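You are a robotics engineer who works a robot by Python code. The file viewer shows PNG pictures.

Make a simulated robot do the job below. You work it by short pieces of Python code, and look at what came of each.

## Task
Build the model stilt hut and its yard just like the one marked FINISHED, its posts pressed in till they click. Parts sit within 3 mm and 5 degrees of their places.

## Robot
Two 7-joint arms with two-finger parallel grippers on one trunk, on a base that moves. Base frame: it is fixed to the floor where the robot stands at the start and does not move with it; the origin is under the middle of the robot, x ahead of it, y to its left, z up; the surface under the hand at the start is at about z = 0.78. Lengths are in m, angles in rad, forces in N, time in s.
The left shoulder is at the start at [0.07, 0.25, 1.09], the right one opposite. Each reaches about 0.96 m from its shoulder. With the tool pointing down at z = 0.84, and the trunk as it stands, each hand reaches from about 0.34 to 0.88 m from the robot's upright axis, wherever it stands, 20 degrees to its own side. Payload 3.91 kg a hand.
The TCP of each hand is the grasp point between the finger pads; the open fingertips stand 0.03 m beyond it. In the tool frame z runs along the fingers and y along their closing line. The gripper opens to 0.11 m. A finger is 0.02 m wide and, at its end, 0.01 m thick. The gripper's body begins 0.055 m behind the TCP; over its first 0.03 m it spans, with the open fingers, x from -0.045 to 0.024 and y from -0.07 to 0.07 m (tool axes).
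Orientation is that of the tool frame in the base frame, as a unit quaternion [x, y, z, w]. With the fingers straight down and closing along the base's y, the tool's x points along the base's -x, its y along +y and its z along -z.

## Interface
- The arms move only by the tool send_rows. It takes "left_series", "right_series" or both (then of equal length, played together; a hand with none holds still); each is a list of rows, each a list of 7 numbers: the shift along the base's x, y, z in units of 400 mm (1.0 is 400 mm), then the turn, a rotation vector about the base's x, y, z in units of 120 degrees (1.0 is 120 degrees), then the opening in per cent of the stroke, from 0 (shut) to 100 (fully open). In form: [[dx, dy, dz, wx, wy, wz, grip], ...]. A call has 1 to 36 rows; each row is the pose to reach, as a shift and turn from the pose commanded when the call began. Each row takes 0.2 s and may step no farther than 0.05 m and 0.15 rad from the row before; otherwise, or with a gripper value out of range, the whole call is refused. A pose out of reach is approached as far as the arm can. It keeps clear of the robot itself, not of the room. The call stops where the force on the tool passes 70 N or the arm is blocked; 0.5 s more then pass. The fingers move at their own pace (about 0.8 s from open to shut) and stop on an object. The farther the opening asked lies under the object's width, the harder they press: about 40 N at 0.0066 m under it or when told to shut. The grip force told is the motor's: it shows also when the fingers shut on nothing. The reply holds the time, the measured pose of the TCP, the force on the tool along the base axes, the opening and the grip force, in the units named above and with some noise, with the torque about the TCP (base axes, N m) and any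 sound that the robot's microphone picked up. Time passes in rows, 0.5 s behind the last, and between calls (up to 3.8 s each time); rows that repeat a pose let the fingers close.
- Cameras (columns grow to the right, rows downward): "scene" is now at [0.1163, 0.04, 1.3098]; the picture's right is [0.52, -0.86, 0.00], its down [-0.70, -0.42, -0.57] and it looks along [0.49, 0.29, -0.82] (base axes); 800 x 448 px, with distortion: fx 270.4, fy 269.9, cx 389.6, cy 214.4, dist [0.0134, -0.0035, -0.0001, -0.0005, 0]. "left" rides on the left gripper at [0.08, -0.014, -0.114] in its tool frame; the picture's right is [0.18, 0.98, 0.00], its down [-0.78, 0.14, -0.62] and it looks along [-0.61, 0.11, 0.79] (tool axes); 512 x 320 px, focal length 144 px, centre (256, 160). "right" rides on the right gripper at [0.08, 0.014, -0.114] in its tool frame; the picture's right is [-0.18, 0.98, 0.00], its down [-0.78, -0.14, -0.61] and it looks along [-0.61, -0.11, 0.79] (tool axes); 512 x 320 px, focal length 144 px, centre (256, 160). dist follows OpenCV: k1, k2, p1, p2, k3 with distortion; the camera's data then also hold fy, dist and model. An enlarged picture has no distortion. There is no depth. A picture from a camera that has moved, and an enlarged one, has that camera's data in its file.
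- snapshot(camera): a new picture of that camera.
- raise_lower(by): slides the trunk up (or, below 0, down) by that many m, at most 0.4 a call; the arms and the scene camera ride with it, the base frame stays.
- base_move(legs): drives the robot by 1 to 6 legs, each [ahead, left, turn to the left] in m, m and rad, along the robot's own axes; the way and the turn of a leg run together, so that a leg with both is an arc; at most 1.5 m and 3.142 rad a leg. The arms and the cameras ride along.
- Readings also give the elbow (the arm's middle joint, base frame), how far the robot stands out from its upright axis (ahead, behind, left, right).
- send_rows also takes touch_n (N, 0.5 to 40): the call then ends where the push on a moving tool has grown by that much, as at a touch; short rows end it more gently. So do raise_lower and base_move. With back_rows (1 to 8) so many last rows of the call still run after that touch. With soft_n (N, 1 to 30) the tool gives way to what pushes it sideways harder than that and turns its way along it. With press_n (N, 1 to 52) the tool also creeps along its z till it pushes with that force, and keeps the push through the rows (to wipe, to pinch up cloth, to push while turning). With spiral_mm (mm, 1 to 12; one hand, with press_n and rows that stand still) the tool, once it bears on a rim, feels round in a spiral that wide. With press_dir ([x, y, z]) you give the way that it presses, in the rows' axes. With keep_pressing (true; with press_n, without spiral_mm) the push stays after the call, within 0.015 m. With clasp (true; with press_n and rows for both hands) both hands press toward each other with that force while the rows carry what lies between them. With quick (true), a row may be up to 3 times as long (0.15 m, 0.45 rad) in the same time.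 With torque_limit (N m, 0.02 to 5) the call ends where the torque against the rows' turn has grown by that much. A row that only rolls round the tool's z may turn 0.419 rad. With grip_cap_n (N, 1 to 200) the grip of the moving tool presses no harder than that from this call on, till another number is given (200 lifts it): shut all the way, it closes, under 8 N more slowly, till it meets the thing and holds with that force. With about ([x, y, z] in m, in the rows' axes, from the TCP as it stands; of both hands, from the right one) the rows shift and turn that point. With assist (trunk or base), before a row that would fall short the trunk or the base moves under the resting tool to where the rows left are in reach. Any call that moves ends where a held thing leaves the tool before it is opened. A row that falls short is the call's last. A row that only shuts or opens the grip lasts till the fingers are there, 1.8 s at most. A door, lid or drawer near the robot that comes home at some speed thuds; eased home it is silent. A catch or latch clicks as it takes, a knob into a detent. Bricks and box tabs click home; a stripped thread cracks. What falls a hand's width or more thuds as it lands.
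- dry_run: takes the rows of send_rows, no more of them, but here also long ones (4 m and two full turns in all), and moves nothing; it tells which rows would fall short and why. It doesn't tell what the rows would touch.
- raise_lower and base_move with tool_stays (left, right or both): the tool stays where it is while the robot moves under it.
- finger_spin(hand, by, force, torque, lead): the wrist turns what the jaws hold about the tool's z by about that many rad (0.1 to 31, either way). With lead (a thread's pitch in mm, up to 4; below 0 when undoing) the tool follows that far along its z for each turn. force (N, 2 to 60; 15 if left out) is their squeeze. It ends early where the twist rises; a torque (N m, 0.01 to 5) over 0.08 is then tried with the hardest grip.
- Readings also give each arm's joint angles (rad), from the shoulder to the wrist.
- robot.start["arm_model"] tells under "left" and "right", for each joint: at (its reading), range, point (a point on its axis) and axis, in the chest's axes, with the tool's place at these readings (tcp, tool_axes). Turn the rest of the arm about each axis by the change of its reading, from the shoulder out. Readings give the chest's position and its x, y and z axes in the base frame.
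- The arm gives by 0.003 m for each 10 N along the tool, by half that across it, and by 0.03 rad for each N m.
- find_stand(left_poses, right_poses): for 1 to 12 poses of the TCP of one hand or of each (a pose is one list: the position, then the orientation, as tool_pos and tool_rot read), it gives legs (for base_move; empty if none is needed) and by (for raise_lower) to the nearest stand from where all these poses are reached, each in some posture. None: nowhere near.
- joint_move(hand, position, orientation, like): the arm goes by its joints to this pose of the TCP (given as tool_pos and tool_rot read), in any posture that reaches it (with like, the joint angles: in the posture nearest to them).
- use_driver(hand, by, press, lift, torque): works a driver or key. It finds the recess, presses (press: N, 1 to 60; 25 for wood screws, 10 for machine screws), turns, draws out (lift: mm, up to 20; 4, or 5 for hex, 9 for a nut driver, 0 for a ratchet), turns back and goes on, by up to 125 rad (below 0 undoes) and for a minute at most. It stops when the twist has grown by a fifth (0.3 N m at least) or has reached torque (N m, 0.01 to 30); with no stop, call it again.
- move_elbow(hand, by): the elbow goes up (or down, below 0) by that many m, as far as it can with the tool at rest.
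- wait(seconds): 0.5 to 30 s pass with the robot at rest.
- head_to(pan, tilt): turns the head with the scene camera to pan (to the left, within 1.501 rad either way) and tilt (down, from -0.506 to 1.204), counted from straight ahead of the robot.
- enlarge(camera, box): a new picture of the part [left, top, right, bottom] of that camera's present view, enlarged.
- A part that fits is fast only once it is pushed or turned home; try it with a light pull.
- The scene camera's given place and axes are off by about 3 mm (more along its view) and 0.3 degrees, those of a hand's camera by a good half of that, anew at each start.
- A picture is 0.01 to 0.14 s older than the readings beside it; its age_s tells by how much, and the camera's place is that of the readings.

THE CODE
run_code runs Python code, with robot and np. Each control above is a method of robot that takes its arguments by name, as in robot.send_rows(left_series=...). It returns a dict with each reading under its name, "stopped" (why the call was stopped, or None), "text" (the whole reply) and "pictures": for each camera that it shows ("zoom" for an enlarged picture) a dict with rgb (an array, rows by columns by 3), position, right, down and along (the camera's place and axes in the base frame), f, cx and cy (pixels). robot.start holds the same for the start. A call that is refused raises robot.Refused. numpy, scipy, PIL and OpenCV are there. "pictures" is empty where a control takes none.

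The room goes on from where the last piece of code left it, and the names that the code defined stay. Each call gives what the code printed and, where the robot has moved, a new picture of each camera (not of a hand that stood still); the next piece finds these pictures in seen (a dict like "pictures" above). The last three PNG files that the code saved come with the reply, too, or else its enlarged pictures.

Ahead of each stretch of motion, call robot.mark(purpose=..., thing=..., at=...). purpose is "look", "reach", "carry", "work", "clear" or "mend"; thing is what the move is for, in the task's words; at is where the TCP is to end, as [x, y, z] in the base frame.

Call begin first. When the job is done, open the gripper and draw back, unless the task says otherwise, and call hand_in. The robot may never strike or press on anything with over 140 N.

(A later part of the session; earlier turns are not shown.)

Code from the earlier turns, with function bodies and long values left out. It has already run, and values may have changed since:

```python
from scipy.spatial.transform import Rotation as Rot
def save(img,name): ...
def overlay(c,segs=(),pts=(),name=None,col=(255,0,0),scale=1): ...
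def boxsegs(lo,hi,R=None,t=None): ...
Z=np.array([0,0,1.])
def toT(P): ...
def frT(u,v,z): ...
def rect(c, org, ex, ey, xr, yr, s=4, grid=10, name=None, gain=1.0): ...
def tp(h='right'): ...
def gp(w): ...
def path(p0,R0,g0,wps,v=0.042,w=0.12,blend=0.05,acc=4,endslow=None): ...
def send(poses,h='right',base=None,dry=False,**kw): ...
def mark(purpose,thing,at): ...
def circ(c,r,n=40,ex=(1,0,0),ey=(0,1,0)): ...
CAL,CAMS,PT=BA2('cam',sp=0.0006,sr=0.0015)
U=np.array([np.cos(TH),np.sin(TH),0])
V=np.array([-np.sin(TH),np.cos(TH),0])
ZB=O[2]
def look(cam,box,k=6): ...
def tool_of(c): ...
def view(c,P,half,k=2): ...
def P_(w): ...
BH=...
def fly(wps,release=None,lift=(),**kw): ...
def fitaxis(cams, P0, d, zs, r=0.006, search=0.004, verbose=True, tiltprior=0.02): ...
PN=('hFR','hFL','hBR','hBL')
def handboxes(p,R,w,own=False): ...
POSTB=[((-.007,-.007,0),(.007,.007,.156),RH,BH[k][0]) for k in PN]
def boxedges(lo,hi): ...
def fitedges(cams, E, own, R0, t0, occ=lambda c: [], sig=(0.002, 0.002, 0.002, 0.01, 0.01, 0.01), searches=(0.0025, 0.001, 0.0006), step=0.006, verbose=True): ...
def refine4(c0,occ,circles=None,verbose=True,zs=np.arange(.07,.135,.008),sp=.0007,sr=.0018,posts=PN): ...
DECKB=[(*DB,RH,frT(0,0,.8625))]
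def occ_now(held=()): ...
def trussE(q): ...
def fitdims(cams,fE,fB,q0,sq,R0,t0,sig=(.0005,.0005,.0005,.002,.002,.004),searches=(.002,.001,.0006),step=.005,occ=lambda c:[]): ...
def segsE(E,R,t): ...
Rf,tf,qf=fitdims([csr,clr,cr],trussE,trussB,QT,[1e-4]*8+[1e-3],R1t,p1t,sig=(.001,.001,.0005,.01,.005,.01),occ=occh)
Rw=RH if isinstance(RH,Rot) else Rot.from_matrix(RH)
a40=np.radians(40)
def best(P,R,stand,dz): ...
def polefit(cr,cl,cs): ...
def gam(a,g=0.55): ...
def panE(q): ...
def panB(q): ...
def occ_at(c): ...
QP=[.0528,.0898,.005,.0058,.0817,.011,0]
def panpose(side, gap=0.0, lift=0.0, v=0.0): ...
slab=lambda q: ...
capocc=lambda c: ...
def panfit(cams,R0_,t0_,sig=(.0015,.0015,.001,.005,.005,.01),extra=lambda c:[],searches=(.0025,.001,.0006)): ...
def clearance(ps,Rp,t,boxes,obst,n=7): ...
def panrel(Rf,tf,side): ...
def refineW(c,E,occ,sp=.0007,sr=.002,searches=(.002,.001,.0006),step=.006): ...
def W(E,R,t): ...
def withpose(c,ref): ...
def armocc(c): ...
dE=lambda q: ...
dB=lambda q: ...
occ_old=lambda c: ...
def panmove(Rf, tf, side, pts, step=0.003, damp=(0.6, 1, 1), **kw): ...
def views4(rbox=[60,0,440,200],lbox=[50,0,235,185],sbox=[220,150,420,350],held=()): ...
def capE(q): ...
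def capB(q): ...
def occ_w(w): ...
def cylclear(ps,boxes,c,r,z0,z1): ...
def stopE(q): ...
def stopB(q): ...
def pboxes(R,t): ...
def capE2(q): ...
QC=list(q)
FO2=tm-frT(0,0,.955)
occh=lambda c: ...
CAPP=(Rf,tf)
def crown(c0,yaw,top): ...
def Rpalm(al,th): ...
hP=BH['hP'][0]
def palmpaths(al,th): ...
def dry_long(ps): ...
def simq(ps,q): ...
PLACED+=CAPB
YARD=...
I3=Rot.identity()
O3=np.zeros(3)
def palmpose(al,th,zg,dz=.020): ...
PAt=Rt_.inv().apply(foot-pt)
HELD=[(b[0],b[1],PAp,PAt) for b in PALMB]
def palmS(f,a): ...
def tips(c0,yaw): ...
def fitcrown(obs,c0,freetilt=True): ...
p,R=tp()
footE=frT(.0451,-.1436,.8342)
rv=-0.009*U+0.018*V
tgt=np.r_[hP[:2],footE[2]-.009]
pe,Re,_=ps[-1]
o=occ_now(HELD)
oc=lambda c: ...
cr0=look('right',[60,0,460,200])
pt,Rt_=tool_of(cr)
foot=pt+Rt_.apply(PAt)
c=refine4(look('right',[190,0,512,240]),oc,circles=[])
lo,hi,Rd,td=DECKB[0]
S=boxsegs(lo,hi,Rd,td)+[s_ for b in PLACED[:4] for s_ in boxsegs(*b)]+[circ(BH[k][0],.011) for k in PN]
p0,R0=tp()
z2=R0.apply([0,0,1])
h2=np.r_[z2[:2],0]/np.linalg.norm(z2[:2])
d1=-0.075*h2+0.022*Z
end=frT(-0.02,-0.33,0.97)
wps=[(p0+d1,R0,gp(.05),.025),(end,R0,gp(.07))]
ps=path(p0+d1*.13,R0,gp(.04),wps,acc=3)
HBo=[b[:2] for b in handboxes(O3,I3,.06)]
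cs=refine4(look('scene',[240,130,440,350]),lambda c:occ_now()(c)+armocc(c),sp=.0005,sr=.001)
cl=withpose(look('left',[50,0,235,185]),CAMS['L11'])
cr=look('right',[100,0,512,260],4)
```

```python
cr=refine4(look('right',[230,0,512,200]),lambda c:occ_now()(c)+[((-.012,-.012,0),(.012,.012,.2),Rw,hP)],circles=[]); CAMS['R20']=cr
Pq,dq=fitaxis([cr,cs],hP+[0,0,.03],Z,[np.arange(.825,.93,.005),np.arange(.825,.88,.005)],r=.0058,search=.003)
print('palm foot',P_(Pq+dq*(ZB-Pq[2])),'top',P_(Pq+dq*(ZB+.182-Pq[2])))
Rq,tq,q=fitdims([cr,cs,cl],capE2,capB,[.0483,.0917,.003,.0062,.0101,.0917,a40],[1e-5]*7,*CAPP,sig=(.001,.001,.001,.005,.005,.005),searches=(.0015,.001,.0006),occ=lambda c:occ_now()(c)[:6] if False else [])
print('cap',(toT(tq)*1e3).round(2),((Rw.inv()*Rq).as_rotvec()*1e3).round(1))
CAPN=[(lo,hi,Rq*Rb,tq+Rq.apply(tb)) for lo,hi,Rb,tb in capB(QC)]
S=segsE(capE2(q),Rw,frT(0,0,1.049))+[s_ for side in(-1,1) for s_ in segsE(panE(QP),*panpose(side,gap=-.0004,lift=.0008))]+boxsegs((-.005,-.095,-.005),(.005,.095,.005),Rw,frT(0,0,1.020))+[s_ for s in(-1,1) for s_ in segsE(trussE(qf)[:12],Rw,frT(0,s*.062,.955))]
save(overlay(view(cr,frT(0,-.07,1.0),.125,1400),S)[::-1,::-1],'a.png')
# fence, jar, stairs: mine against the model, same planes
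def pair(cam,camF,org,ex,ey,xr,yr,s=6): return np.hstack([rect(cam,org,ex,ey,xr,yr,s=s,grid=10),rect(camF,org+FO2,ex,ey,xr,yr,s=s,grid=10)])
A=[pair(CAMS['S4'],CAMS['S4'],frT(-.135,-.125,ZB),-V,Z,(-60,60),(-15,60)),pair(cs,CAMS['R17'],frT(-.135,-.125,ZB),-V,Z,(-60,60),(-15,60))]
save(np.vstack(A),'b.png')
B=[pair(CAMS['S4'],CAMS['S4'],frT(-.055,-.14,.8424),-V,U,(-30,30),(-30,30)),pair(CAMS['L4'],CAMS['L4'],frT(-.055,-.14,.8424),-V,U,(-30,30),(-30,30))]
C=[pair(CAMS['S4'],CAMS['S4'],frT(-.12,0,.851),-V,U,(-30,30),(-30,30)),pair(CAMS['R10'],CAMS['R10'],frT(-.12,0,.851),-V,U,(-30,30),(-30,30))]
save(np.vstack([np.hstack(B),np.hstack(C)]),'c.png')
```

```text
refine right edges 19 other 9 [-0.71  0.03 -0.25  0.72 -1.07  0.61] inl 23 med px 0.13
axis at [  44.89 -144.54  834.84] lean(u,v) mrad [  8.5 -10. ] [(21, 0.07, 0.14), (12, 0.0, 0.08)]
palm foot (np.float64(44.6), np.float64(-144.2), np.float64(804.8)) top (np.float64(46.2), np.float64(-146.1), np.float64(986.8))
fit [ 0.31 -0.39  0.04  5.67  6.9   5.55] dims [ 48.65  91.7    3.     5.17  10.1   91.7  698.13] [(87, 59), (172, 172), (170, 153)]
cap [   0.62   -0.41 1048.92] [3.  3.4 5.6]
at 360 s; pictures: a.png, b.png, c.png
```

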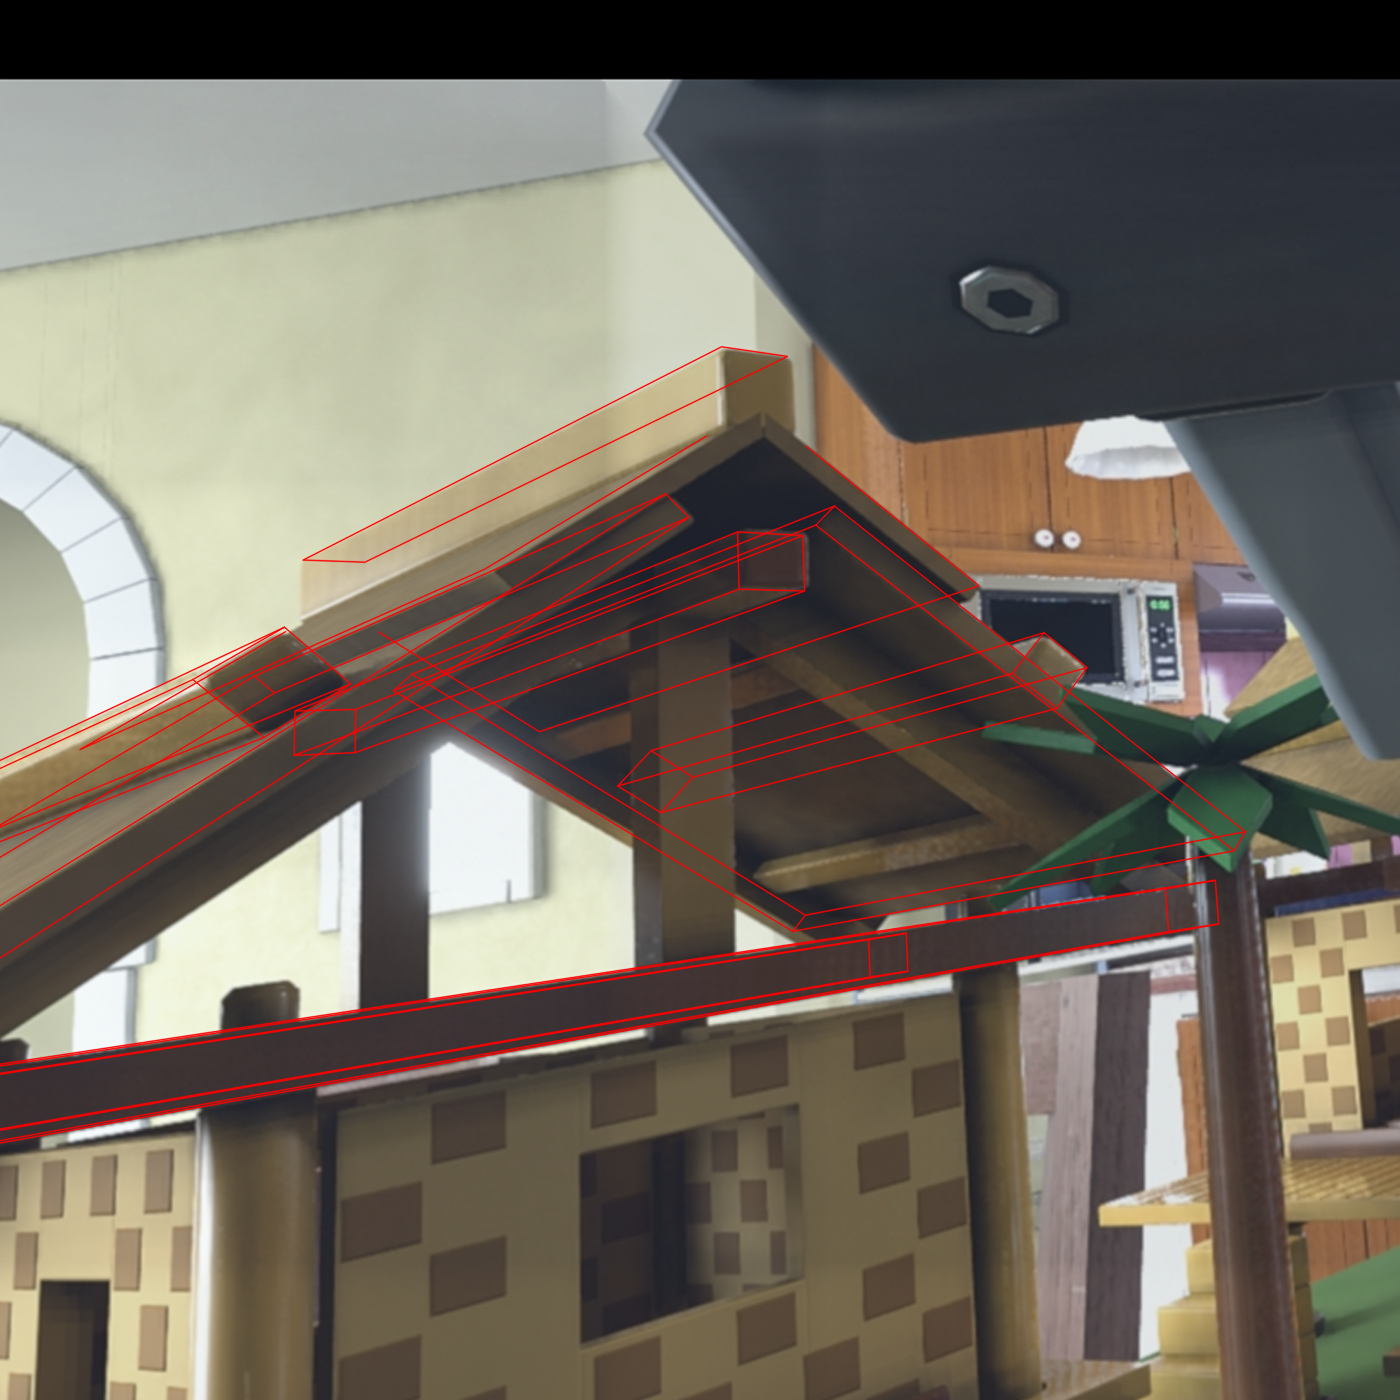

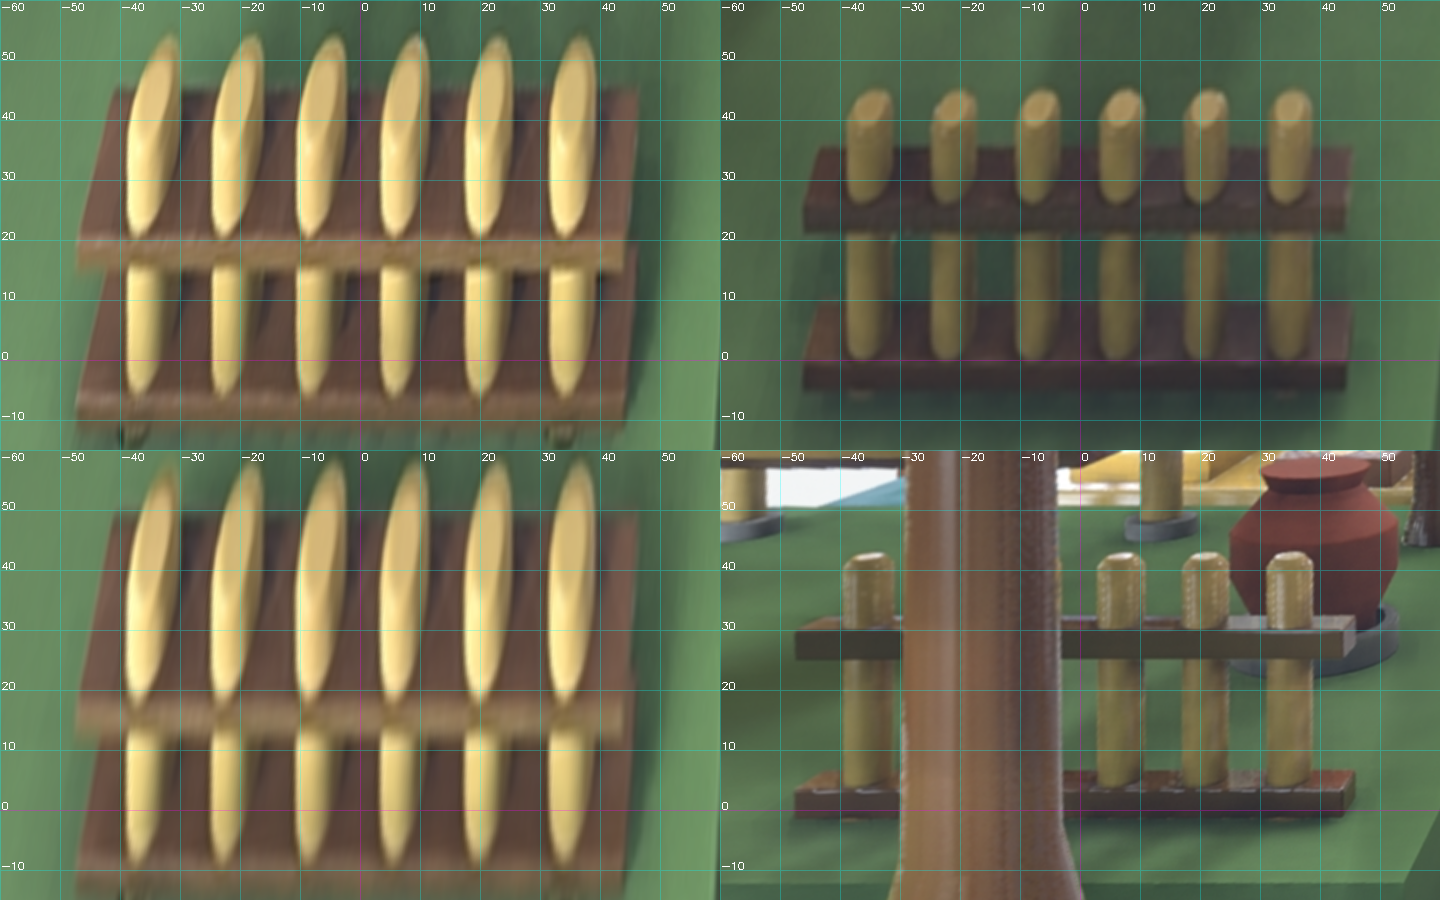

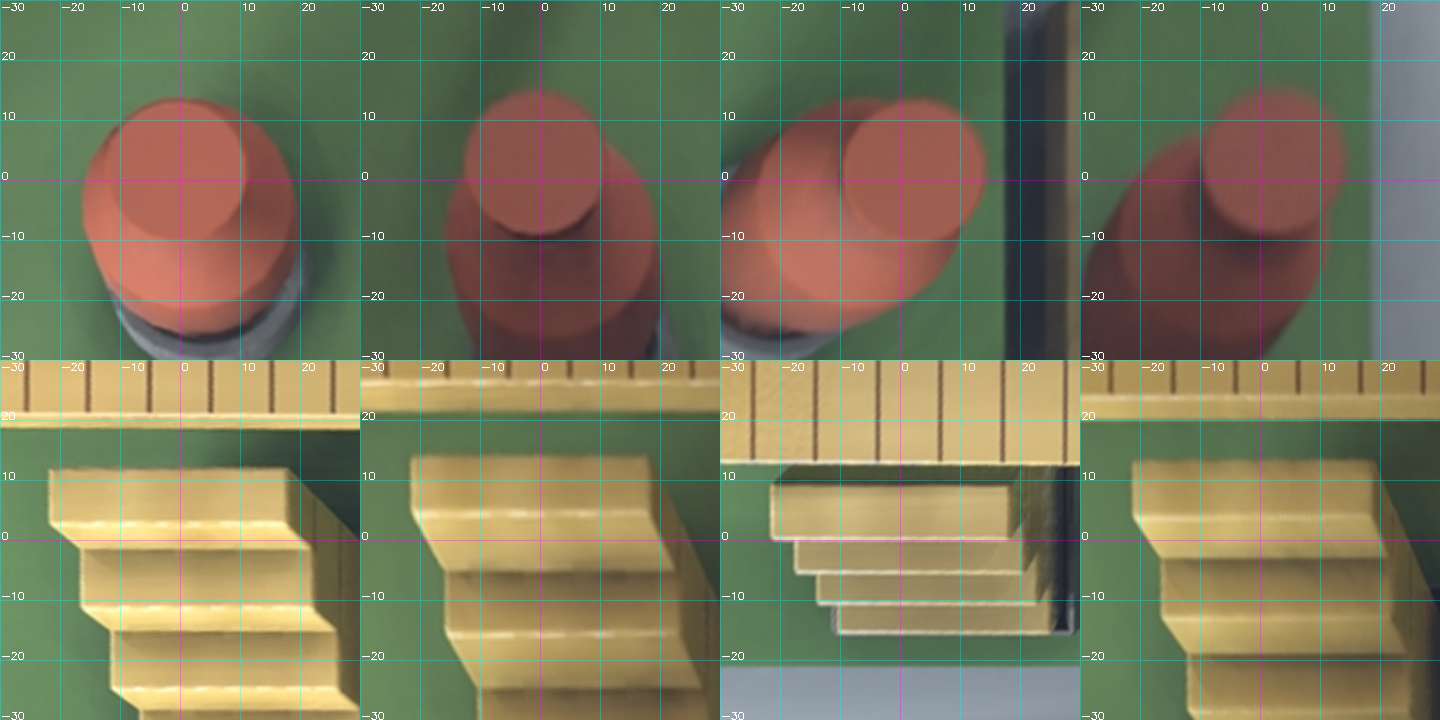

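```python
fE=lambda q:boxedges((-q[0],-q[1],q[2]),(q[0],q[1],q[3]))
fB=lambda q:[((-q[0],-q[1],q[2]),(q[0],q[1],q[3]),I3,O3)]
pk=lambda t:[((-.004,-.004,0),(.004,.004,.043),Rw,t+V*(.014*i-.035)) for i in range(6)]
tm0=frT(-.135,-.125,ZB)
for name,t_,ks in(('model',tm0+FO2,['S4','R17','R18','R10','R4raw','R20']),('mine',tm0,['S19','L19','S4','L4','R5','R7','R10','R14'])):
    Rq,tq=fitedges([CAMS[k] for k in ks],fE([.004,.0455,.027,.0315]),[fB([.004,.0455,.027,.0315])[0][:2]],Rw,t_,occ=lambda c:occ_at(c)+pk(t_),sig=(.001,.001,.002,.002,.005,.005),searches=(.002,.001,.0006),step=.003)
    print(name,((toT(tq)-toT(t_))*1e3).round(2))
S=boxsegs((-.004,-.0455,.027),(.004,.0455,.0315),Rw,tm0)+boxsegs((-.004,-.0455,0),(.004,.0455,.0045),Rw,tm0)
save(np.hstack([overlay(view(CAMS[k],tm0+[0,0,.02],.06,600),S) for k in('S19','L19','R5')]),'a.png')
save(look('scene',[200,60,760,360],3)['rgb'],'b.png')
save(overlay(view(CAMS['R8'],frT(.0,-.7,.8),.45,1400),[]),'c.png')
```

```text
edge fit [-2.    0.52 -0.72 -1.17 73.49  0.65] [(76, 64), (59, 46), (58, 41), (66, 50), (17, 2), (66, 61)]
model [-2.    0.52 -0.72]
edge fit [  3.07  -0.36  -0.46   1.18 -93.49  -1.28] [(56, 47), (44, 34), (60, 26), (45, 36), (69, 32), (74, 48), (34, 20), (15, 6)]
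mine [ 3.07 -0.36 -0.46]
at 360 s; pictures: a.png, b.png, c.png
```

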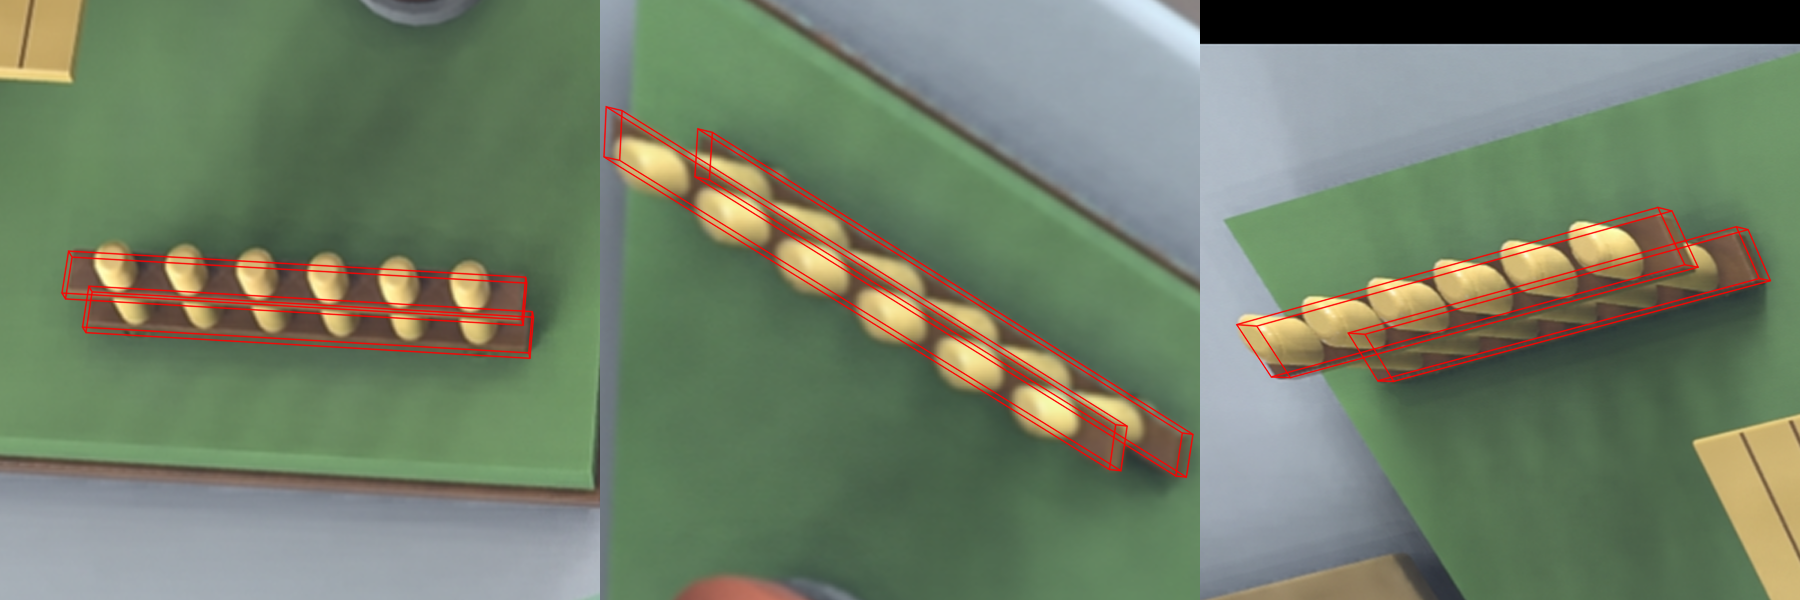

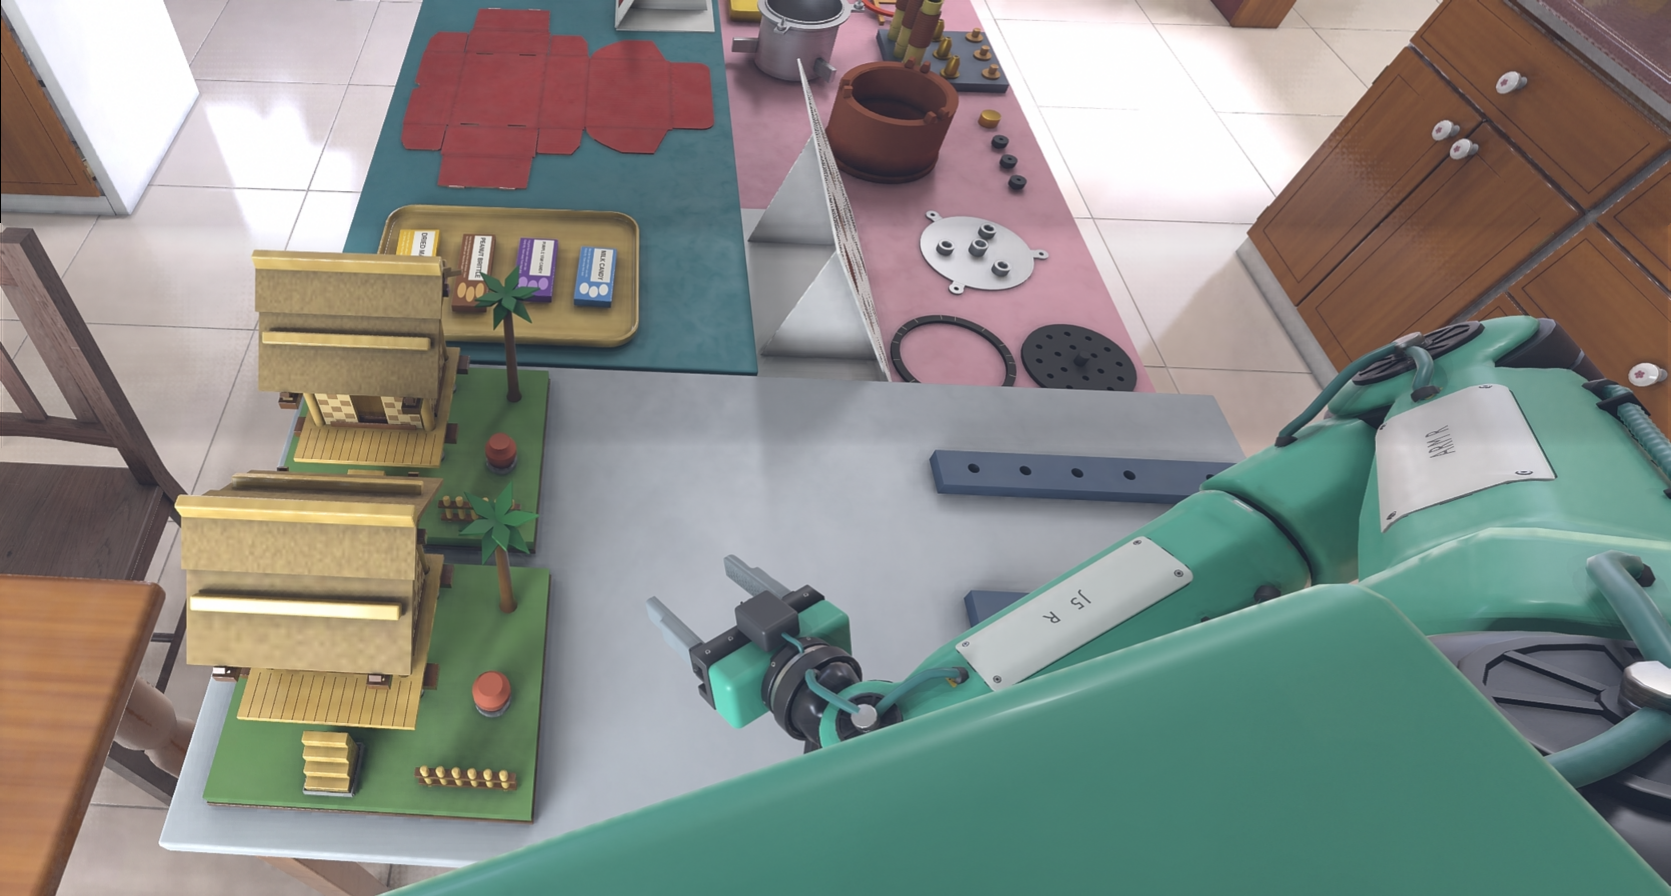

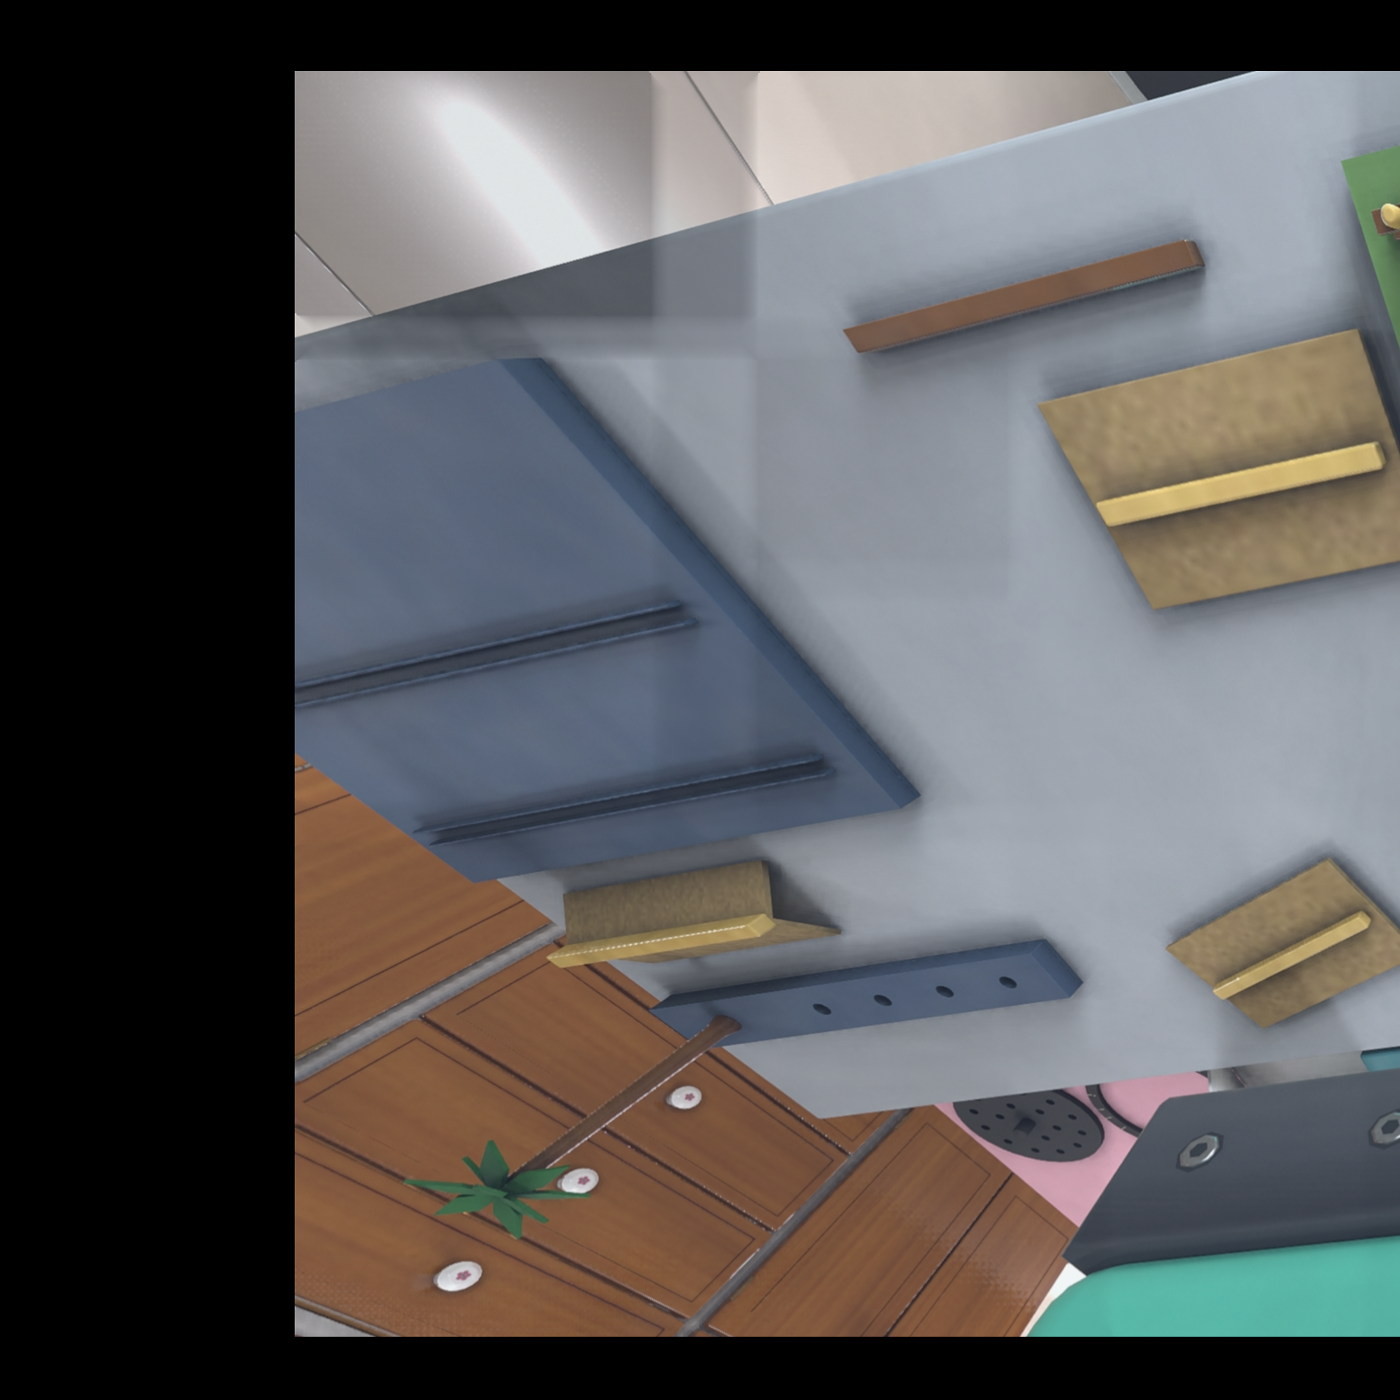

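Request:
hand_in()

```text
Handed in.
```

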